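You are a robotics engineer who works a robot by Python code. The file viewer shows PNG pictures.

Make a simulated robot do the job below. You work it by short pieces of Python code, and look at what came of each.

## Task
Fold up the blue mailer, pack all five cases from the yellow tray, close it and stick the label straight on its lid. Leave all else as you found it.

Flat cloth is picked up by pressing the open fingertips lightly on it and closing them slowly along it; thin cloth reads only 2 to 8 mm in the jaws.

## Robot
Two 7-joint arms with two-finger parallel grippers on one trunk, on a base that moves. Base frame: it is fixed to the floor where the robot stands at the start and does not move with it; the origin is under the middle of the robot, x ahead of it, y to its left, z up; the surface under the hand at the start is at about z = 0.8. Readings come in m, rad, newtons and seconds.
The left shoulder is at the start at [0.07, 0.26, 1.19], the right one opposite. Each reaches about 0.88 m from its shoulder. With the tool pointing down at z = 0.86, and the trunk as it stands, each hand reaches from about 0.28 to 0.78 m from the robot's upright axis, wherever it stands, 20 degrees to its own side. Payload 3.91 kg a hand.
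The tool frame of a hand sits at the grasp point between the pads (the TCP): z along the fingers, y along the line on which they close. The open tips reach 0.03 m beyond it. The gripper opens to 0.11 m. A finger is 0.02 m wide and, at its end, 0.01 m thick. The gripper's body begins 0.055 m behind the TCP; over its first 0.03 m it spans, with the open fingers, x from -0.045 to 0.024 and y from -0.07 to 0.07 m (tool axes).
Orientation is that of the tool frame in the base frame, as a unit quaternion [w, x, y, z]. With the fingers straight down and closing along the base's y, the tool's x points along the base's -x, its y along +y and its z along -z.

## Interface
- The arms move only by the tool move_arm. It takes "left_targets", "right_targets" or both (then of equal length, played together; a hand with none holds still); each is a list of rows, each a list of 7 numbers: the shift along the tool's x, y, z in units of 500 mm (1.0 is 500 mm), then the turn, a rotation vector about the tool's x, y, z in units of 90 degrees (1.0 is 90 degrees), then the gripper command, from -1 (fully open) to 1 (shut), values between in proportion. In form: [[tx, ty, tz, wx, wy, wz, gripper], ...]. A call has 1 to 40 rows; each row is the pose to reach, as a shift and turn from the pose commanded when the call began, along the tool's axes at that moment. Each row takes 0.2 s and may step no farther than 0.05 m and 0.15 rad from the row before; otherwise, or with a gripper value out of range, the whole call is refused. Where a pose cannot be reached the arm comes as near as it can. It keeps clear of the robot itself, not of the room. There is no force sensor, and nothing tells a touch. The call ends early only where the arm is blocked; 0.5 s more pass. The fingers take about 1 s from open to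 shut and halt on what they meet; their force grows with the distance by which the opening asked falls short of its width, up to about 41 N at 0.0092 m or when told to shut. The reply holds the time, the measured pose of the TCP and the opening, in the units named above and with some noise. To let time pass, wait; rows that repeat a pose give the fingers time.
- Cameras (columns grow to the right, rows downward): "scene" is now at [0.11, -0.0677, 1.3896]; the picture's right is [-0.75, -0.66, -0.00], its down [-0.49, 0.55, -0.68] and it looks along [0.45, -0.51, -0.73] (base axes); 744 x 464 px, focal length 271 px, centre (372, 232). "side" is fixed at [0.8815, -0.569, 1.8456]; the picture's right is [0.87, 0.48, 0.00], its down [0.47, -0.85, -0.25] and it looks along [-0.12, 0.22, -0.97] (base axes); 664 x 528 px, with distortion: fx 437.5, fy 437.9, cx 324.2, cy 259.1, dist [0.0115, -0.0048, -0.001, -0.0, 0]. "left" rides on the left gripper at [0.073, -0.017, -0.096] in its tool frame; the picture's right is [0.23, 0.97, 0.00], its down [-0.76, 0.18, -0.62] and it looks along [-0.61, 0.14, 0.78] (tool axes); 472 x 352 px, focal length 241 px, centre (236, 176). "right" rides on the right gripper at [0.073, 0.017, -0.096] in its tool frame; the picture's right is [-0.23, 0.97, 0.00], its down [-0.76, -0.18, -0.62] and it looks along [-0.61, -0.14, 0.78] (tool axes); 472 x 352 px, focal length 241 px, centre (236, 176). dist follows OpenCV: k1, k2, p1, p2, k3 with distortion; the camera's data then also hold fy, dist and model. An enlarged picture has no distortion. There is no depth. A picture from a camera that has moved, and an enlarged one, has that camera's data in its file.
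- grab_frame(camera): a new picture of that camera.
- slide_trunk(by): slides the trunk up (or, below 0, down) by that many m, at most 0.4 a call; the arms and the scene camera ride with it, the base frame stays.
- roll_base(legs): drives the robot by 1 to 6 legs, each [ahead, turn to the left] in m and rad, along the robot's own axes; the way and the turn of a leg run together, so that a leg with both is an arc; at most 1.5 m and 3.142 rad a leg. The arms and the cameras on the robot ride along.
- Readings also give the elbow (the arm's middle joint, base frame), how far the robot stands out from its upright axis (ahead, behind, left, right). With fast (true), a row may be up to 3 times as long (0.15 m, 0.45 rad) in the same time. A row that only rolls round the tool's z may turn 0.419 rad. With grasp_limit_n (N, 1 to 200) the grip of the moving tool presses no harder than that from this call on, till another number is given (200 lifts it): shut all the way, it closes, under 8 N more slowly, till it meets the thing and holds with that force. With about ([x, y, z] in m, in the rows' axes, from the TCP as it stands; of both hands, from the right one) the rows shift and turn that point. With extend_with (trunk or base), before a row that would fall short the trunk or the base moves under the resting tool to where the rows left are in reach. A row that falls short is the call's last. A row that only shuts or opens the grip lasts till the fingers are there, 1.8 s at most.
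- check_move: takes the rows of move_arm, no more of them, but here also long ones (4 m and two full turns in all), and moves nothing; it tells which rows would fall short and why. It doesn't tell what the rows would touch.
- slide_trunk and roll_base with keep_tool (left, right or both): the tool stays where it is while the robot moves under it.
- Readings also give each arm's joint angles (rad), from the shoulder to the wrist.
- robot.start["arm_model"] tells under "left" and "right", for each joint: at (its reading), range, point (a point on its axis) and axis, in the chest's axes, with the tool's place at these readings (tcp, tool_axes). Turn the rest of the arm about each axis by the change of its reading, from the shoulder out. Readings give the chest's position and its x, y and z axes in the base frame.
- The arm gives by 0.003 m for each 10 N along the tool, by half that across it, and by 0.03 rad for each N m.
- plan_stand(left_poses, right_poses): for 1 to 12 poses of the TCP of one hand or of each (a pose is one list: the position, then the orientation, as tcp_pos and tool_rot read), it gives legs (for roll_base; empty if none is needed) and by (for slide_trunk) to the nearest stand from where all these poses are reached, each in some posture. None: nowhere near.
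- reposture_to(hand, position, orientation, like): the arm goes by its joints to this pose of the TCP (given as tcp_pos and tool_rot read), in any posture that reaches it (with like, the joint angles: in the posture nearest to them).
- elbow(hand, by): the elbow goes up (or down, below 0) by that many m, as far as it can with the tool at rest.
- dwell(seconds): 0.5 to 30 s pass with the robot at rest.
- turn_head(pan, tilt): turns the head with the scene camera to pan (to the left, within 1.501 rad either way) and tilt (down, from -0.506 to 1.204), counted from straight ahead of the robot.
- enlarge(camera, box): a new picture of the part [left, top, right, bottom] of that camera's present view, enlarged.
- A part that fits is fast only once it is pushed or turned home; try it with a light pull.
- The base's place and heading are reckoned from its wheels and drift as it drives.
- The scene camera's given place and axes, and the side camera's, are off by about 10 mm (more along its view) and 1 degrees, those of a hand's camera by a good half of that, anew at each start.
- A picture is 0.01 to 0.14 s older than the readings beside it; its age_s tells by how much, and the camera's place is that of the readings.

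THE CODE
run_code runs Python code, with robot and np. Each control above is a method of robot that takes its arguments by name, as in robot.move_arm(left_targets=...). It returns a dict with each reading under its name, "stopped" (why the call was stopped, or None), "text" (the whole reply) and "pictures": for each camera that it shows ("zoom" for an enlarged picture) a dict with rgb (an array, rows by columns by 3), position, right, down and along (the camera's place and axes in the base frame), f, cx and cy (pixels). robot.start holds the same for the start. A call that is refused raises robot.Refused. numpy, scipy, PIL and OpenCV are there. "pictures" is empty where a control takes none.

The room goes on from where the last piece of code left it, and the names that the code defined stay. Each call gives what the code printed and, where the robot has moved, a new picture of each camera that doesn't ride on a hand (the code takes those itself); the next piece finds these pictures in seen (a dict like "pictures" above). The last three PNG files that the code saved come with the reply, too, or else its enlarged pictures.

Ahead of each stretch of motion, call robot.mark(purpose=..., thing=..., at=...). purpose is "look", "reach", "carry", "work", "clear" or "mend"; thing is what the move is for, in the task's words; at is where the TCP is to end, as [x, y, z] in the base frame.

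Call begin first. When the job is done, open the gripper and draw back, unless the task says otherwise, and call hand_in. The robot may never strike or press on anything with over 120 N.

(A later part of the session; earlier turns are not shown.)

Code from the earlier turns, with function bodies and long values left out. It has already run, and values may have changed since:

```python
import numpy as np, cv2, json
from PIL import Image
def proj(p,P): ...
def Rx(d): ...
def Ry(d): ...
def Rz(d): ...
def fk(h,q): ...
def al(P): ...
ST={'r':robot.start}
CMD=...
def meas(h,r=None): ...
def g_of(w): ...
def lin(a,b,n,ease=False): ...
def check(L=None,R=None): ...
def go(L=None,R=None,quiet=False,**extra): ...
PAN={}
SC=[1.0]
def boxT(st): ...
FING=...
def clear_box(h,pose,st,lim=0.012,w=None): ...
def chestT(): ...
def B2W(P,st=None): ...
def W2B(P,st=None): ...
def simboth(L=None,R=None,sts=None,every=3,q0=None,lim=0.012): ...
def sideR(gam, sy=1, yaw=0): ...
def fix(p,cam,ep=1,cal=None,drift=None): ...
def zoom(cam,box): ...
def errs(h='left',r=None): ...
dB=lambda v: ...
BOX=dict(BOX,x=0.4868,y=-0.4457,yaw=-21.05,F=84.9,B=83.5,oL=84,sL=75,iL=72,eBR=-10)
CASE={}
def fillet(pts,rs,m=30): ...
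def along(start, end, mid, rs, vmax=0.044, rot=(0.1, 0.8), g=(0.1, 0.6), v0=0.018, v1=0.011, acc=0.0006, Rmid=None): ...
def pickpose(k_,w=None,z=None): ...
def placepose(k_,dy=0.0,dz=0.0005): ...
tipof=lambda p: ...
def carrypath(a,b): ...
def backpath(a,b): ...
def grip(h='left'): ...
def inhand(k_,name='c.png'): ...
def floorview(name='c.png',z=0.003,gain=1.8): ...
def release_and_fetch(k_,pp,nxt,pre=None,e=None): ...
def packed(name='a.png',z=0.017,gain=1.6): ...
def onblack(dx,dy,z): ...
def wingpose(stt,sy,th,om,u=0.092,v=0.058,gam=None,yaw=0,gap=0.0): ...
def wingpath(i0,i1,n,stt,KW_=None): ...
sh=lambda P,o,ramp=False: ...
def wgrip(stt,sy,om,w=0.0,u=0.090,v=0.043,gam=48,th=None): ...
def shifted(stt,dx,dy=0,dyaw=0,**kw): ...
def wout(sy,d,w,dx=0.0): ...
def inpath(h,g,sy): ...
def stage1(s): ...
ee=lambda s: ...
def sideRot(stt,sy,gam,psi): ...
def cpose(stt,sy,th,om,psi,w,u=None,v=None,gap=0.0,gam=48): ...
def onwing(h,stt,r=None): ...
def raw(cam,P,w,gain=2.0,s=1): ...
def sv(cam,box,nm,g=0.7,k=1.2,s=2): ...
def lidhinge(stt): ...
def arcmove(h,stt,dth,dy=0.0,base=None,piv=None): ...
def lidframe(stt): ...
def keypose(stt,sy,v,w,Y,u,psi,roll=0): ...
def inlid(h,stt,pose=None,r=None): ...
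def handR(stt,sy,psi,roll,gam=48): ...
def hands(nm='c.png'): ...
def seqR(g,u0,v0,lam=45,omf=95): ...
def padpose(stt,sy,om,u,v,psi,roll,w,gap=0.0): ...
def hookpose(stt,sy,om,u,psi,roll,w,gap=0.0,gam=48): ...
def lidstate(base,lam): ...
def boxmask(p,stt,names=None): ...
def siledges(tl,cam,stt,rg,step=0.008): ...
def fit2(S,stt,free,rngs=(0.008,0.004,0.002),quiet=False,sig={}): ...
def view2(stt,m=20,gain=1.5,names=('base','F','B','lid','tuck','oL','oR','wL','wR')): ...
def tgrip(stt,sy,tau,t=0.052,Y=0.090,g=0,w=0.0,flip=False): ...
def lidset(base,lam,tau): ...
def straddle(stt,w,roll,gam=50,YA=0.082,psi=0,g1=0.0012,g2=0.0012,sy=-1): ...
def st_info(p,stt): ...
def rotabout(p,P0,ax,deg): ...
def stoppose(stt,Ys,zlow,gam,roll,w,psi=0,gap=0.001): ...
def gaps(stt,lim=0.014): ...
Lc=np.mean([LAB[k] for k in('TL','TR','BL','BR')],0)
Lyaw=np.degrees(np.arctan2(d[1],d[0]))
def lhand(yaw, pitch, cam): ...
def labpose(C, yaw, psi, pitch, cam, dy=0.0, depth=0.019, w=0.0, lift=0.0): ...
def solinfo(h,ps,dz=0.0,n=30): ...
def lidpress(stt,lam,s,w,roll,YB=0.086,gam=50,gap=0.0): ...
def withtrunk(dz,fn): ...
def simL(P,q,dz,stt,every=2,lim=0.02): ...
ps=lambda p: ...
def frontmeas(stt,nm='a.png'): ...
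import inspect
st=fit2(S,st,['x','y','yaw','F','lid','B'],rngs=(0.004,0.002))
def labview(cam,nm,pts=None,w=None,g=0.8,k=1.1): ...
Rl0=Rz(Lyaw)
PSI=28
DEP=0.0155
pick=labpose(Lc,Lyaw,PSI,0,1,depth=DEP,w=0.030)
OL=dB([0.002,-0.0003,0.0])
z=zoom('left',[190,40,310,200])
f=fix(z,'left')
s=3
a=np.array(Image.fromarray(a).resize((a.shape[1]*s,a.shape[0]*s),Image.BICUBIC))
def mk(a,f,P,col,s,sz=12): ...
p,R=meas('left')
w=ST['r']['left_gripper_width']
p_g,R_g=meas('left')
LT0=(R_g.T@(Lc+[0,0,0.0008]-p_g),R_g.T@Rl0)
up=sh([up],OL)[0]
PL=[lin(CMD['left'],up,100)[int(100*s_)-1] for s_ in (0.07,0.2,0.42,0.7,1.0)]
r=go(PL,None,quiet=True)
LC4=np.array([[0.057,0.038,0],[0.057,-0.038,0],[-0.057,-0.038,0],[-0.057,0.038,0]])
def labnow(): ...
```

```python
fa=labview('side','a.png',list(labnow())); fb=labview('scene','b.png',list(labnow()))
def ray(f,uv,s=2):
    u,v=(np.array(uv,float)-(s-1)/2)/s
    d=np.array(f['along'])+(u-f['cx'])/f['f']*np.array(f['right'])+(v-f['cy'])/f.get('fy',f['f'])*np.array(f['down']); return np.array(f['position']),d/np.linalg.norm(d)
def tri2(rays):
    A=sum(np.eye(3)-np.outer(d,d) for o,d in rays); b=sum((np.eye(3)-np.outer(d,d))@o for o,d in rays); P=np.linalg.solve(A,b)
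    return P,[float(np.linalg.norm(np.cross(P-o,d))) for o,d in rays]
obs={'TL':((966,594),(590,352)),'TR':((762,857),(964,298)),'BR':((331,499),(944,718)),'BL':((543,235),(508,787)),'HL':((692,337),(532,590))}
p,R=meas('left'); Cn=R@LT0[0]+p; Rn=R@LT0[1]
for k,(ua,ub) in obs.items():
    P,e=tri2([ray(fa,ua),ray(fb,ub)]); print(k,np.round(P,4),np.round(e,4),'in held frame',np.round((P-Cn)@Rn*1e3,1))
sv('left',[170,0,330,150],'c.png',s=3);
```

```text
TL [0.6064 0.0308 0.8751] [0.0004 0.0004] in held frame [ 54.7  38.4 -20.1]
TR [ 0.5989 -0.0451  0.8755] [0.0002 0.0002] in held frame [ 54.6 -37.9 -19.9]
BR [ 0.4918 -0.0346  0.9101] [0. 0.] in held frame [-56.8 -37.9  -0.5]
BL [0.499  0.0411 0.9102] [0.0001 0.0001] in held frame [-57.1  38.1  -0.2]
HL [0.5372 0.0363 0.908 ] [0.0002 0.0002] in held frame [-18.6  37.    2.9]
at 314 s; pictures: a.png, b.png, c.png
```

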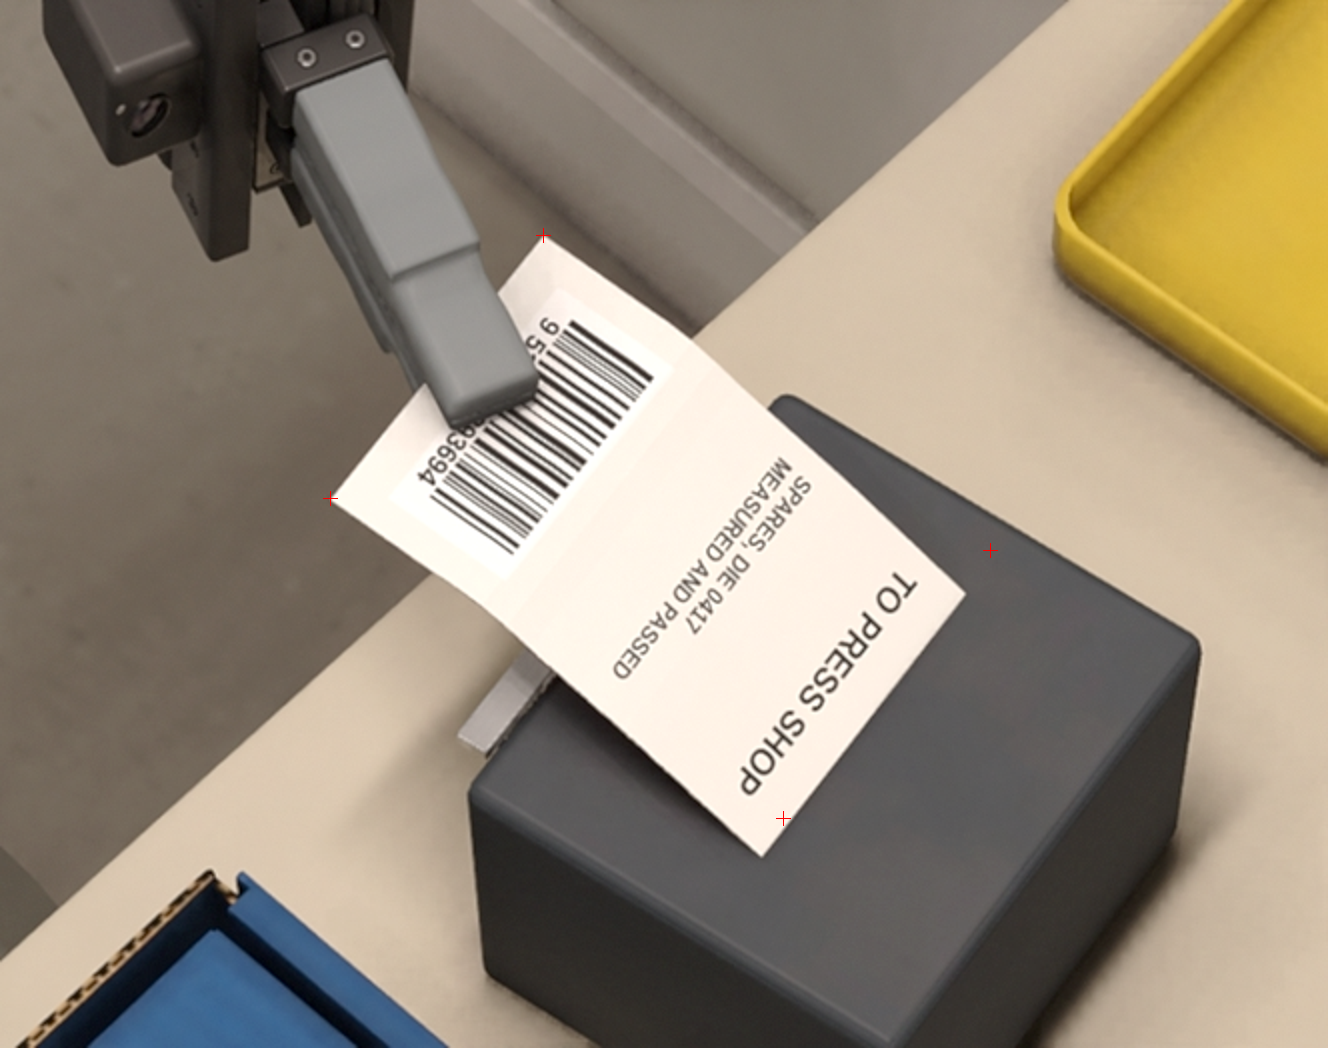

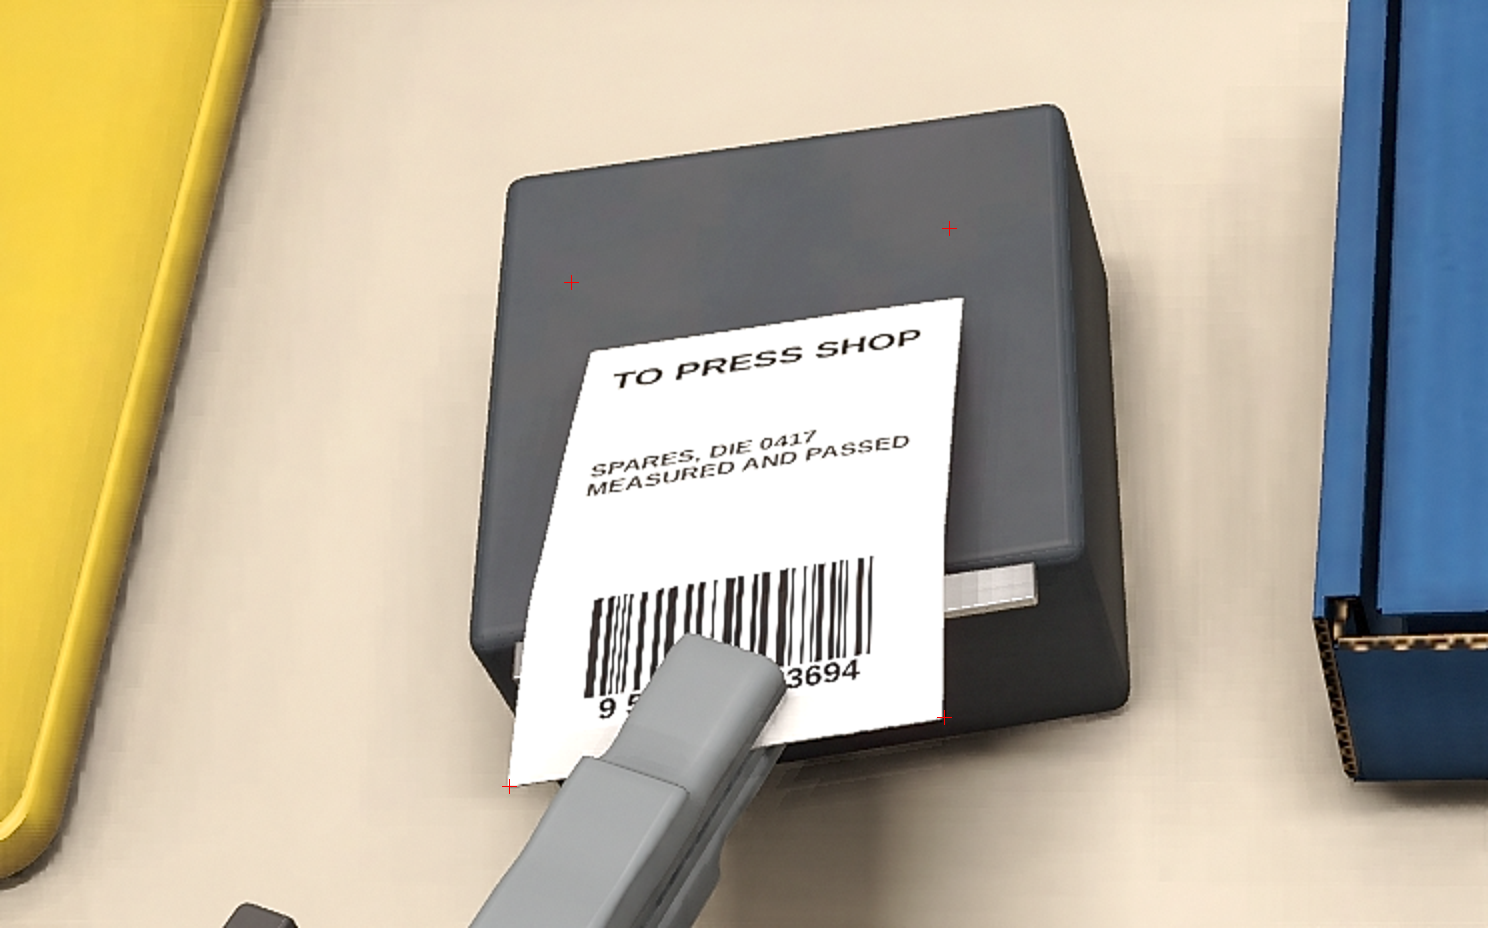

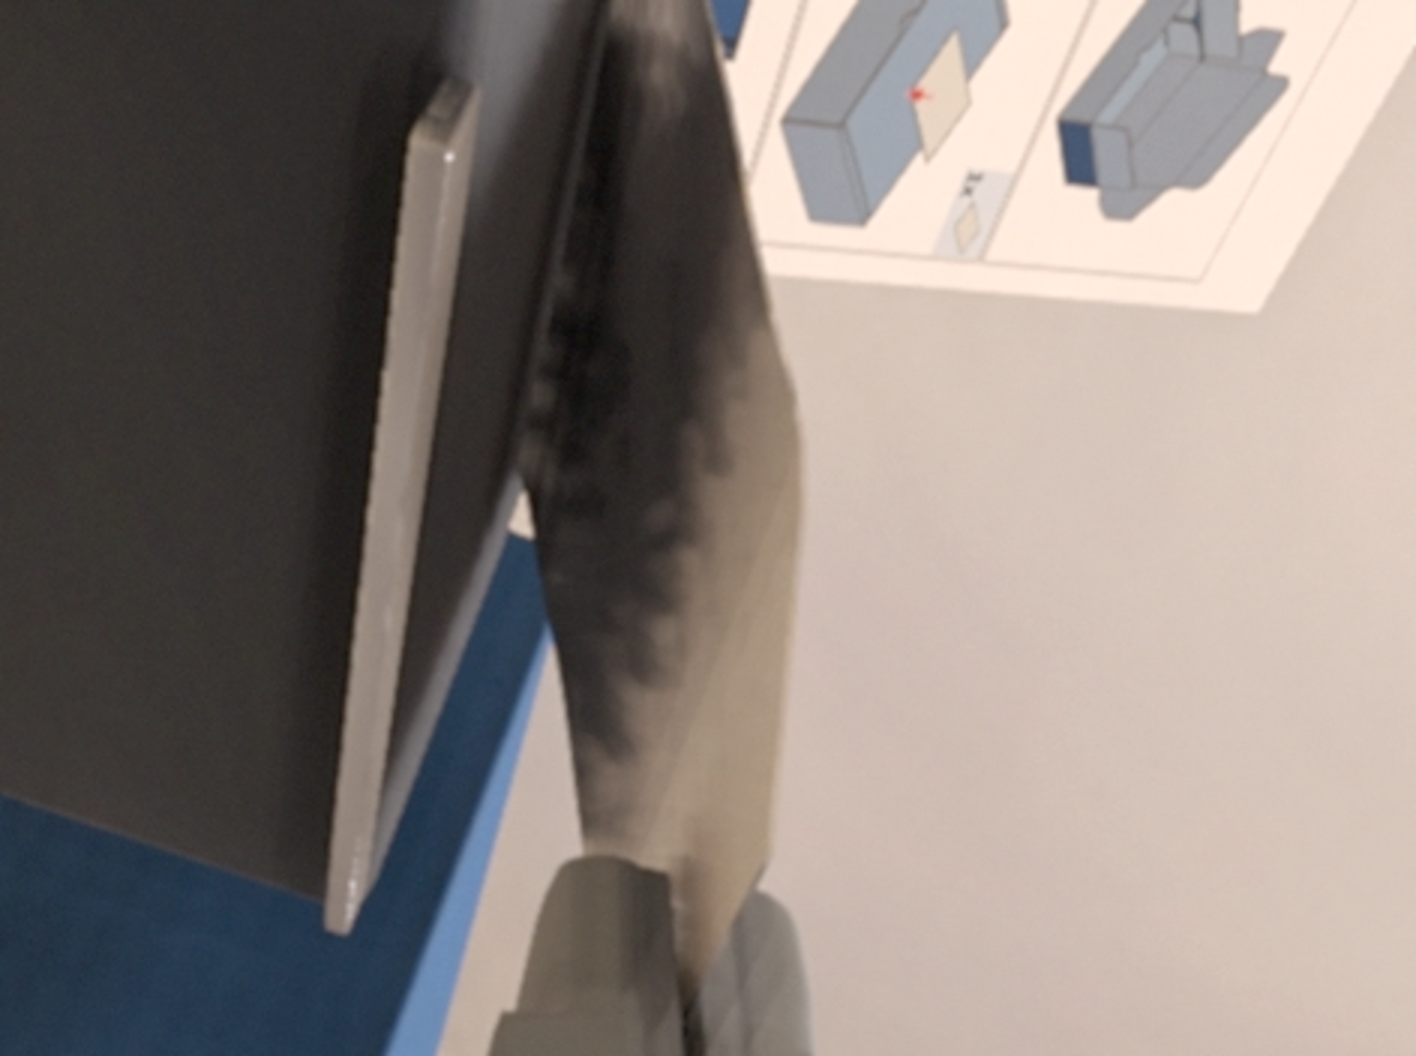

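```python
for n in ('lid','tuck','wL','B','F','oL','iL'):
    P=PAN[n]['poly']*SC[0]; print(n,np.round(P.min(0),4),np.round(P.max(0),4),{k:v for k,v in PAN[n].items() if k!='poly'})
T=boxT(dict(st,lid=90.8))
for n in ('lid','tuck','wL','sL'):
    P=PAN[n]['poly']*SC[0]; W=np.c_[P,np.zeros(len(P))]@T[n][0].T+T[n][1]; Bx=np.array([W2B(w) for w in W]); print(n,np.round(Bx.min(0),4),np.round(Bx.max(0),4))
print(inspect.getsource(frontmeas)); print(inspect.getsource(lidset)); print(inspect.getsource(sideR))
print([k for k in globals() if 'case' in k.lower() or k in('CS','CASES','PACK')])
sv('side',[205,122,340,252],'a.png',0.6,1.3); sv('scene',[335,245,455,330],'b.png',0.6,1.2); sv('right',[180,0,440,230],'c.png',0.8,1.1,3);
```

```text
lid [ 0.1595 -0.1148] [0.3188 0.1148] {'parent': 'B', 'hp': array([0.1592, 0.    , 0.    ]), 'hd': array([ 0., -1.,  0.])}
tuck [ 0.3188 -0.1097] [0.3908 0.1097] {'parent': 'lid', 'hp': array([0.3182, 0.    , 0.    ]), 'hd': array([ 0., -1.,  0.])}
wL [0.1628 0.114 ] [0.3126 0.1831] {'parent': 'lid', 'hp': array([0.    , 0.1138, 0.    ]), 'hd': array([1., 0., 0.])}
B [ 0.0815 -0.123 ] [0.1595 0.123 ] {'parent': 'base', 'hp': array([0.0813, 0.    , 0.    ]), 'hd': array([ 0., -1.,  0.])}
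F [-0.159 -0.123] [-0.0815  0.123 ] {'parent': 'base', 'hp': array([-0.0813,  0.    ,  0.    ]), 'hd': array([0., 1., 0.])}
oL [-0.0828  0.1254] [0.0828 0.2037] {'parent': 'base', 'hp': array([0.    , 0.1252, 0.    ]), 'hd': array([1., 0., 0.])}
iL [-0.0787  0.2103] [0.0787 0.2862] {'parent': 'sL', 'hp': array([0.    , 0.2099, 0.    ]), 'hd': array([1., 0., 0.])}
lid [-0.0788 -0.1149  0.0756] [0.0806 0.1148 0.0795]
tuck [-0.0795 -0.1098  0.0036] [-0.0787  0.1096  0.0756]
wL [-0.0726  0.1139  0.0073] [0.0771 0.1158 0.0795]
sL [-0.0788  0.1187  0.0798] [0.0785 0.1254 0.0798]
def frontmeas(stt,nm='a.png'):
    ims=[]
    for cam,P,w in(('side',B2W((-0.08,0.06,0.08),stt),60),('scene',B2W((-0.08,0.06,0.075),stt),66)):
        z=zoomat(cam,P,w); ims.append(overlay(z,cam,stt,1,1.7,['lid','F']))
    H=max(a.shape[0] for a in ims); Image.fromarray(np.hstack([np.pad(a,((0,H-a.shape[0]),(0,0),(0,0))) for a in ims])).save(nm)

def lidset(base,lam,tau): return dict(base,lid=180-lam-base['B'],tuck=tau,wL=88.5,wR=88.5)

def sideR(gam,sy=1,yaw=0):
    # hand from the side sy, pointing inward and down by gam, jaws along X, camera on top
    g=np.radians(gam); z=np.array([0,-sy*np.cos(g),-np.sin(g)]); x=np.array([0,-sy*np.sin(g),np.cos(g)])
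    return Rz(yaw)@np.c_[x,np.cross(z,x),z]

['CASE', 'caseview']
at 314 s; pictures: a.png, b.png, c.png
```

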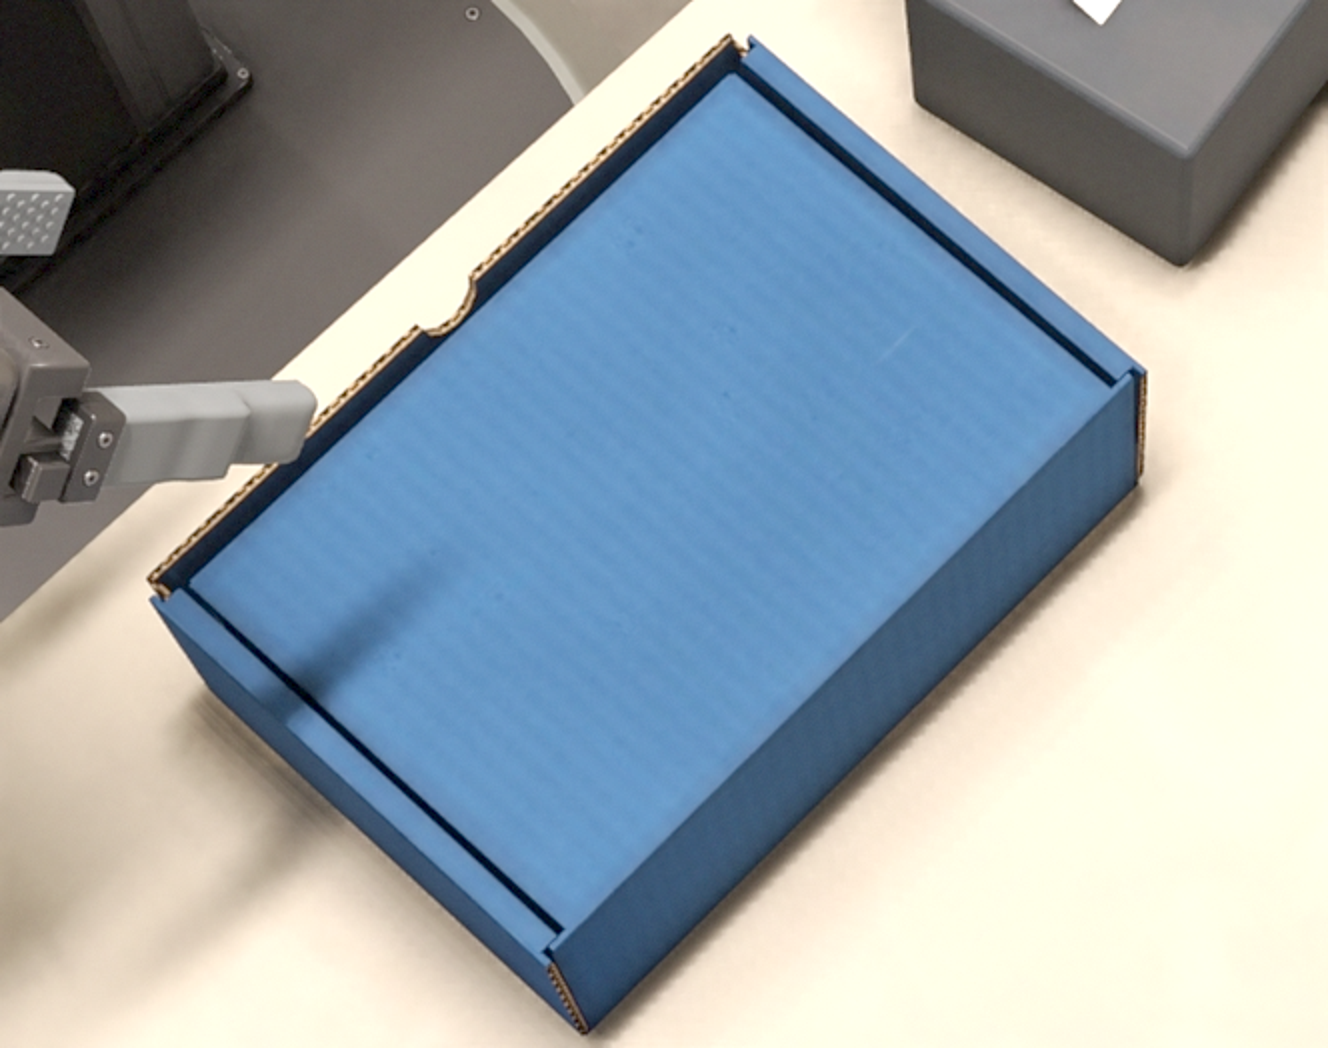

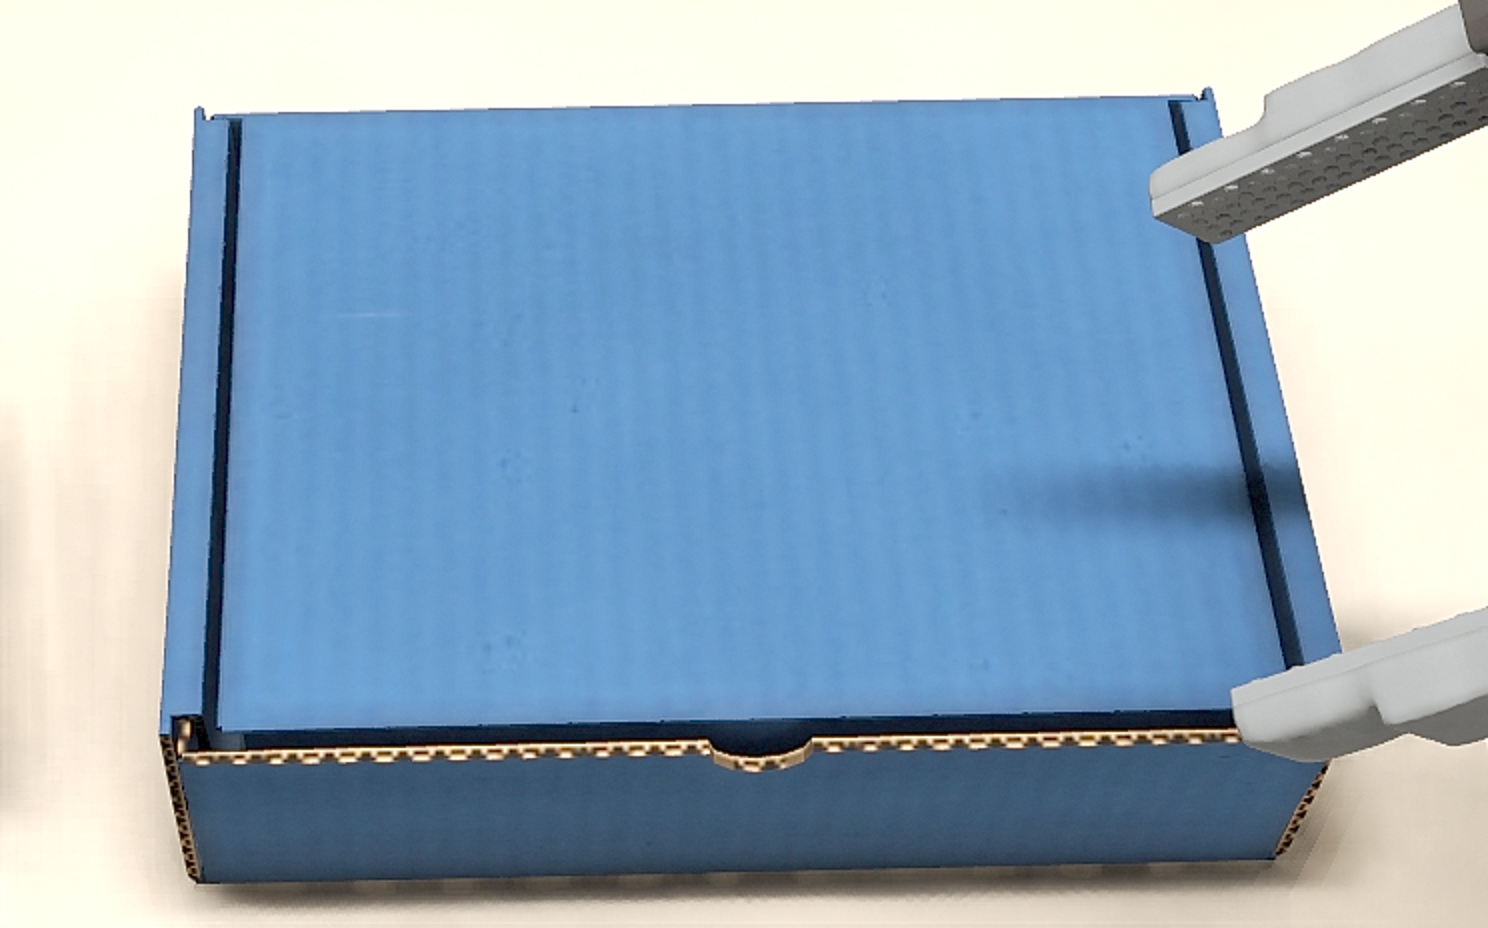

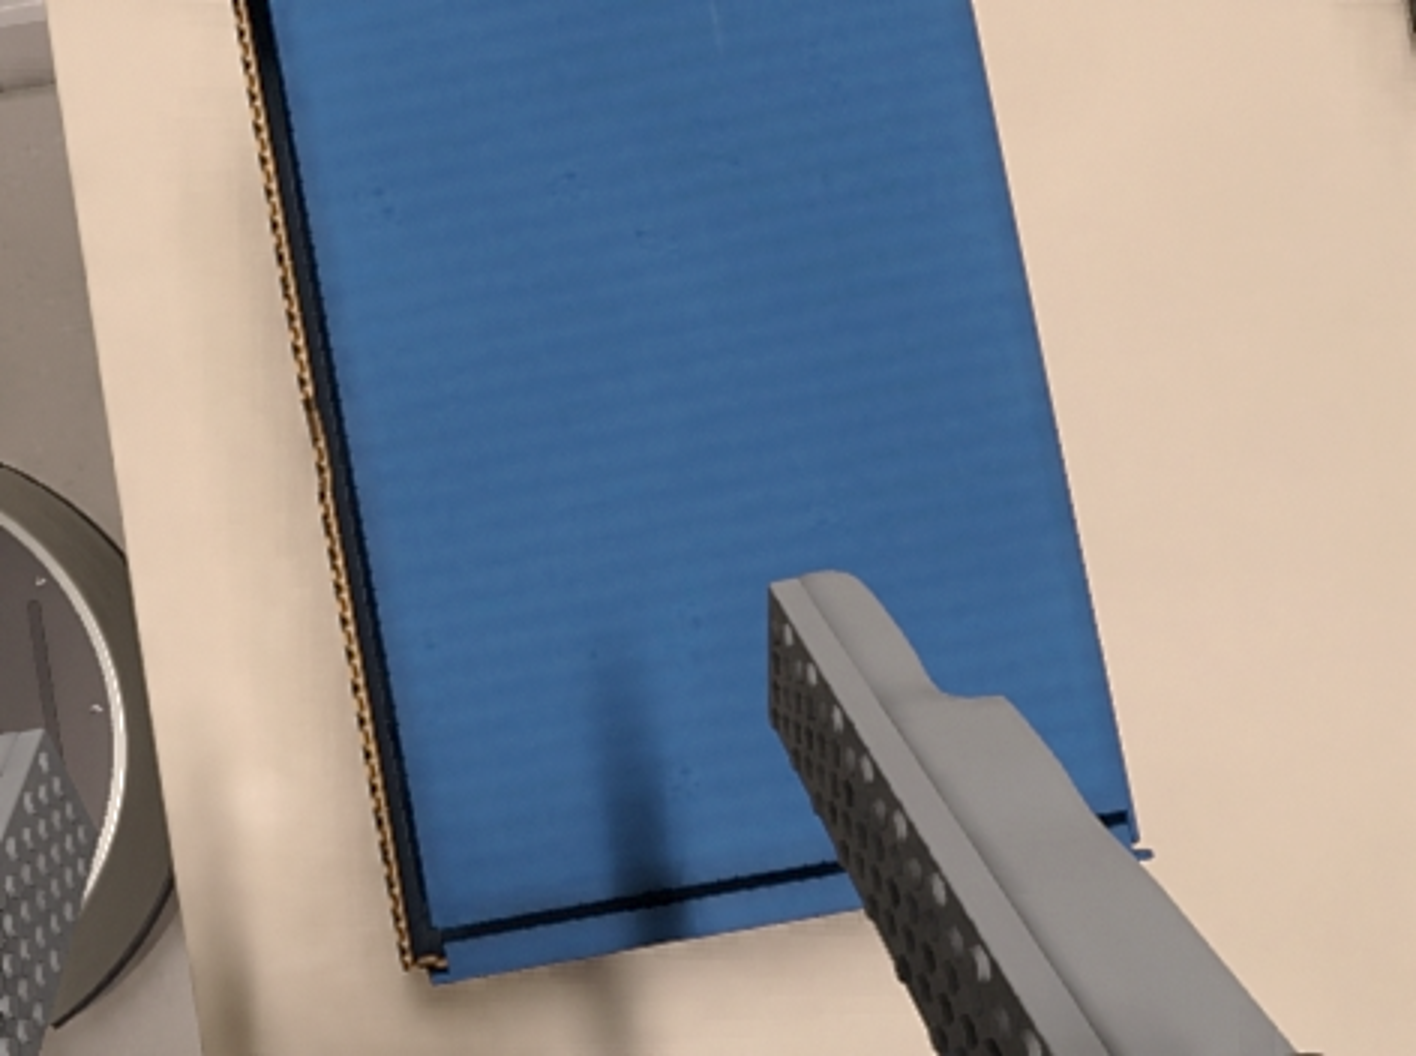

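```python
ga=fix(zoom('side',[205,122,340,252]),'side'); gb=fix(zoom('scene',[335,245,455,330]),'scene')
st=dict(st,lid=90.8,B=90.5); BOX.update(st)
for k,(ua,ub) in {'FL':((731,72),(218,729)),'BL':((1112,385),(241,121)),'BR':((560,929),(1168,102)),'spL back':((1141,371),(199,108)),'spR back':((545,963),(1209,89))}.items():
    P,e=tri2([ray(ga,ua),ray(gb,ub)]); print(k,np.round(P,4),np.round(e,4),np.round(W2B(P)*1e3,1))
def onz(f,uv,z):
    o,d=ray(f,uv); return o+d*(z-o[2])/d[2]
A=onz(ga,(731,72),0.879); B_=onz(ga,(190,583),0.879); print('front edge yaw (side)',np.degrees(np.arctan2(*(A-B_)[1::-1]))-90,np.round(W2B(A)*1e3,1),np.round(W2B(B_)*1e3,1))
A=onz(gb,(214,116),0.8825); B_=onz(gb,(1197,96),0.8825); print('back edge yaw (scene)',np.degrees(np.arctan2(*(A-B_)[1::-1]))-90,np.round(W2B(A)*1e3,1),np.round(W2B(B_)*1e3,1))
A=onz(gb,(218,729),0.879); B_=onz(gb,(1230,708),0.879); print('front edge yaw (scene)',np.degrees(np.arctan2(*(A-B_)[1::-1]))-90,np.round(W2B(A)*1e3,1),np.round(W2B(B_)*1e3,1))
print(CASE)
print(np.round(W2B(tipof(CMD['right']))*1e3),np.round(Rz(st['yaw']).T@CMD['right'][1],2))
```

```text
FL [ 0.5075 -0.1149  0.8766] [0.0004 0.0004] [-79.9 114.7  76.3]
BL [ 0.6617 -0.152   0.8804] [0.0001 0.0001] [ 78.6 115.3  80.1]
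BR [ 0.6061 -0.377   0.8808] [0.0013 0.0013] [  78.1 -116.5   80.5]
spL back [ 0.6675 -0.1433  0.881 ] [0.0009 0.0009] [ 82.2 125.1  80.7]
spR back [ 0.6074 -0.3882  0.8809] [0.0009 0.0009] [  82.  -127.    80.6]
front edge yaw (side) -13.729004828184301 [-78.8 113.4  78.7] [ -78.7 -115.9   78.7]
back edge yaw (scene) -13.7062637026673 [ 78.8 122.   82.2] [  79.  -122.3   82.2]
front edge yaw (scene) -13.842285051511737 [-81.  114.8  78.7] [ -81.3 -100.9   78.7]
{'green': {'c': array([0.8225, 0.3115, 0.819 ]), 'L': 0.083, 'W': 0.046, 'yaw': np.float64(45.55863782901577), 'h': 0.0187}, 'red': {'c': array([0.748 , 0.2017, 0.8194]), 'L': 0.09, 'W': 0.043, 'yaw': np.float64(18.60334449716974), 'h': 0.0191}, 'white': {'c': array([0.6894, 0.347 , 0.8153]), 'L': 0.085, 'W': 0.05, 'yaw': np.float64(-7.9498384033411185), 'h': 0.015}, 'orange': {'c': array([0.6547, 0.2657, 0.8172]), 'L': 0.075, 'W': 0.0375, 'yaw': np.float64(-0.8200368729387264), 'h': 0.0169}, 'black': {'c': array([0.6159, 0.1951, 0.8177]), 'L': 0.069, 'W': 0.04, 'yaw': np.float64(-18.22869757409582), 'h': 0.0174}}
[-82. -78. 188.] [[-0.09  0.99  0.1 ]
 [ 0.77  0.01  0.64]
 [ 0.64  0.14 -0.76]]
at 314 s; pictures: 2089_zoom.png, 2090_zoom.png
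```

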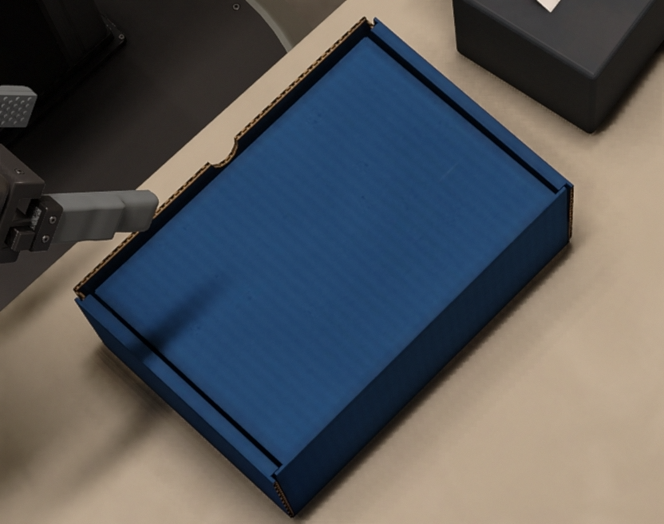

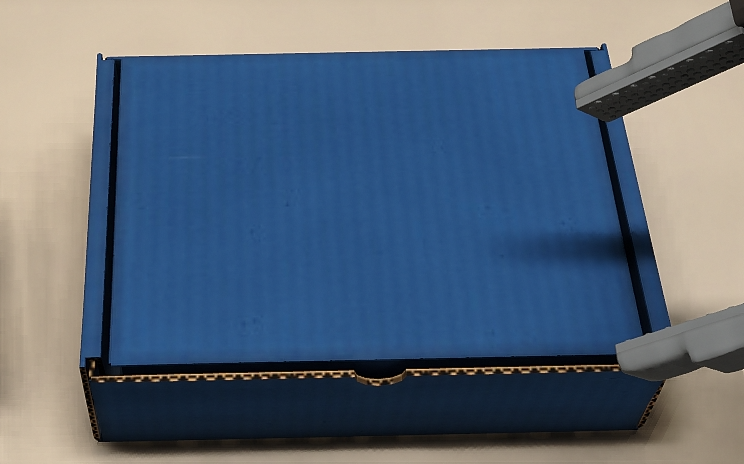

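```python
st['yaw']=-13.75; BOX.update(st); YT=-0.019; HX=-0.018
zlid=lambda X: 0.8786+0.025*X
def BW(X,Y,z): P=np.array(B2W((X,Y,0.0)),float); P[2]=z; return P
def tabpose(H,yaw,th,g=1.0,roll=0.0):
    Rl=Rz(yaw)@Ry(th)@Rx(roll); R=Rl@LT0[1].T; C=np.array(H)-Rl@np.array([HX,0,0]); return [C-R@LT0[0],R,g]
def rpress(X,Y,gap,gam=55,psi=0,w=0.0):
    R=handR(st,-1,psi,0,gam); Rp=np.vstack([FING+[0,w/2,0],FING*[1,-1,1]-[0,w/2,0]])@R.T; lo=Rp[Rp[:,2]<Rp[:,2].min()+2e-4].mean(0)
    return [BW(X,Y,zlid(X)+gap)-lo,R,g_of(w)]
OL=dB([0.0025,0,-0.001])
hov=sh([tabpose(BW(0.0,YT,0.968),st['yaw'],8)],OL)[0]
t0=tipof(CMD['left']); t1=tipof(hov)
PL=along(CMD['left'],hov,[np.r_[t0[:2]+(t1-t0)[:2]*0.1,t1[2]+0.004]],[0.05],vmax=0.036,rot=(0.15,0.9),v0=0.012,v1=0.008)
rw=rpress(0.022,-0.10,0.045)
PR=along(CMD['right'],rw,[],[],vmax=0.03,rot=(0.0,1.0),g=(0.0,0.8),v0=0.012,v1=0.008)
print(len(PL),len(PR)); q=simboth(PL,PR,[st],2,lim=0.03)
c,Rc=chestT()
for h in q: pts=fk(h,q[h])[2]@Rc.T+c; print(h,np.round(al(pts[3]),2),round(pts[3][2],2),np.round(al(pts[4]),2),round(pts[4][2],2))
for p in PL:
    Hh=p[0]+p[1]@(LT0[0]+LT0[1]@np.array([HX,0,0])); print(np.round(W2B(Hh)*1e3),end=' ')
print()
for th in (20,30,40,45):
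    for w in (0,0.008):
        ps=tabpose(BW(HX,YT,zlid(HX)+0.001),st['yaw'],th,g_of(w)); print(th,w,clear_box('left',ps,st,0.02))
ps=tabpose(BW(HX,YT,zlid(HX)+0.001),st['yaw'],40); q2=simboth(lin(hov,ps,8),lin(rw,rpress(0.02,YT,0),8),[st],2,q0=q)
for h in q2: pts=fk(h,q2[h])[2]@Rc.T+c; print(h,np.round(al(pts[3]),2),round(pts[3][2],2),np.round(al(pts[4]),2),round(pts[4][2],2))
r=check(PL,PR)
```

```text
11 6
0  hh 0.289  l q[ 0.1  0.8 -1.5  2.2  1.1 -0.2 -1.3] ENV 0.038 {} r q[ 1.6  0.9 -2.   2.2 -0.6 -0.  -2. ] WALL -0.656 {}
2  hh 0.257  l q[ 0.1  0.7 -1.4  2.3  1.1 -0.4 -1.5] {} r q[ 1.6  0.8 -2.   1.9 -0.6  0.1 -2. ] {}
4  hh 0.205  l q[ 0.2  0.5 -1.4  2.3  1.1 -0.5 -1.6] {} r q[ 1.6  0.7 -2.   1.8 -0.6  0.2 -2.1] {}
6  hh 0.144  l q[ 0.3  0.3 -1.4  2.1  1.  -0.5 -1.5] {} r q[ 1.6  0.7 -2.   1.7 -0.6  0.2 -2.1] {}
8  hh 0.097  l q[ 0.3  0.2 -1.4  2.   1.  -0.6 -1.5] {} r q[ 1.6  0.7 -2.   1.7 -0.6  0.2 -2.1] {}
10  hh 0.072  l q[ 0.4  0.2 -1.4  1.9  1.  -0.6 -1.5] {} r q[ 1.6  0.7 -2.   1.7 -0.6  0.2 -2.1] {}
left [0.3  0.25] 0.94 [0.33 0.02] 0.96
right [ 0.48 -0.52] 1.27 [ 0.61 -0.35] 1.18
[-76. 226. 120.] [-72. 214. 145.] [-63. 187. 165.] [-53. 154. 170.] [-42. 120. 169.] [-31.  86. 169.] [-21.  54. 168.] [-12.  27. 168.] [ -6.   6. 167.] [ -1.  -9. 167.] [  2. -19. 167.] 
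20 0 {'f+:lid': 6.8, 'f-:F': 8.7, 'f-:lid': -1.4, 'f-:tuck': 8.2, 'body:F': 19.9, 'cam:F': 9.2, 'cam:eFL': 11.3, 'cam:oL': 15.2, 'cam:sL': 18.5, 'cam:iL': 19.4}
20 0.008 {'f+:lid': 10.5, 'f-:F': 4.7, 'f-:lid': -1.5, 'f-:tuck': 4.2, 'body:F': 19.9, 'cam:F': 9.2, 'cam:eFL': 11.3, 'cam:oL': 15.2, 'cam:sL': 18.5, 'cam:iL': 19.4}
30 0 {'f+:lid': 9.8, 'f-:F': 19.5, 'f-:lid': 1.2, 'f-:tuck': 17.4, 'cam:F': 14.5, 'cam:eFL': 16.7, 'cam:oL': 19.8}
30 0.008 {'f+:lid': 13.2, 'f-:F': 15.5, 'f-:lid': -1.4, 'f-:tuck': 13.4, 'cam:F': 14.5, 'cam:eFL': 16.7, 'cam:oL': 19.8}
40 0 {'f+:lid': 12.4, 'f-:lid': 4.9}
40 0.008 {'f+:lid': 15.4, 'f-:lid': 1.9}
45 0 {'f+:lid': 13.6, 'f-:lid': 6.7}
45 0.008 {'f+:lid': 16.4, 'f-:lid': 3.9}
0  hh 0.064  l q[ 0.4  0.2 -1.4  2.   1.  -0.6 -1.5] {} r q[ 1.5  0.6 -2.   1.7 -0.6  0.2 -2.1] {}
2  hh 0.053  l q[ 0.4  0.2 -1.4  2.   0.9 -0.8 -1.4] {} r q[ 1.5  0.6 -2.   1.7 -0.6  0.2 -2. ] {}
4  hh 0.041  l q[ 0.4  0.2 -1.4  2.   0.8 -0.9 -1.3] {} r q[ 1.5  0.6 -2.   1.7 -0.6  0.2 -2. ] {}
6  hh 0.035  l q[ 0.4  0.2 -1.3  2.   0.6 -1.  -1.1] {} r q[ 1.5  0.5 -2.   1.6 -0.6  0.1 -2. ] {'f+:lid': 4.5, 'f-:lid': 4.8}
7  hh 0.036  l q[ 0.4  0.2 -1.3  2.   0.5 -1.1 -0.9] {'f-:lid': 4.9} r q[ 1.5  0.5 -2.   1.6 -0.6  0.1 -2. ] {'f+:lid': -1.1, 'f-:lid': -0.9}
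left [0.31 0.26] 0.94 [0.37 0.04] 0.98
right [ 0.51 -0.46] 1.24 [ 0.61 -0.28] 1.13
every row is in reach
at 314 s; pictures: scene, side
```

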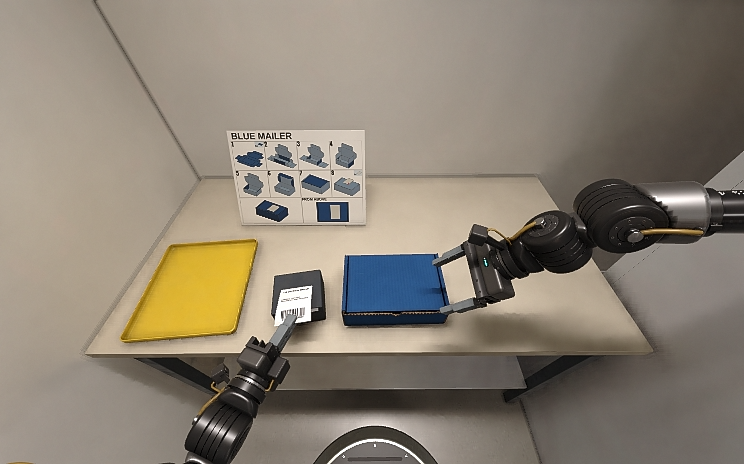

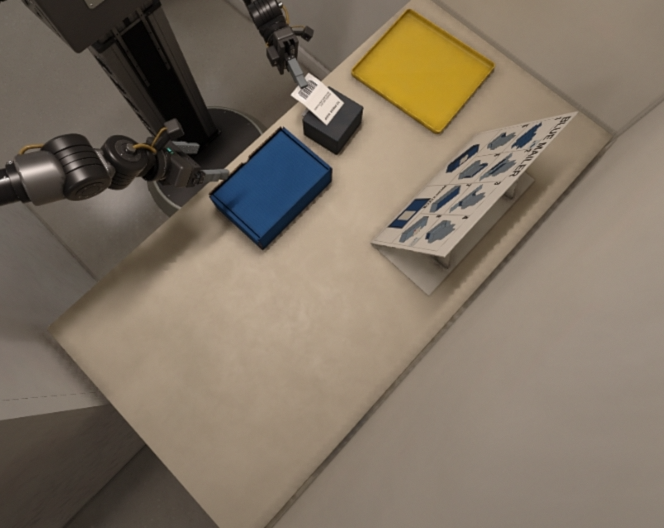

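```python
PR=along(CMD['right'],rw,[],[],vmax=0.018,rot=(0.0,1.0),g=(0.0,0.8),v0=0.012,v1=0.008); print(len(PR))
robot.mark(purpose='carry',thing='label',at=[float(x) for x in hov[0]])
r=go(PL,PR,quiet=True); print(r['stopped'],r['left_gripper_width'],r['right_gripper_width'],errs('left'),errs('right'),r['left_joint angles'],r['right_joint angles'])
fa=labview('side','a.png',list(labnow())); fb=labview('scene','b.png',list(labnow())); hands()
```

```text
8
None 0.0001 0.0 [316.1   -1.96  -0.89   0.2   -0.26  -0.23   0.07] [316.1   -0.06  -0.71   0.84   0.41  -0.1   -0.09] [0.353, 0.176, -1.435, 1.951, 0.984, -0.564, -1.492] [1.548, 0.679, -1.972, 1.721, -0.627, 0.239, -2.077]
at 316 s; pictures: scene, side, a.png, b.png, c.png
```

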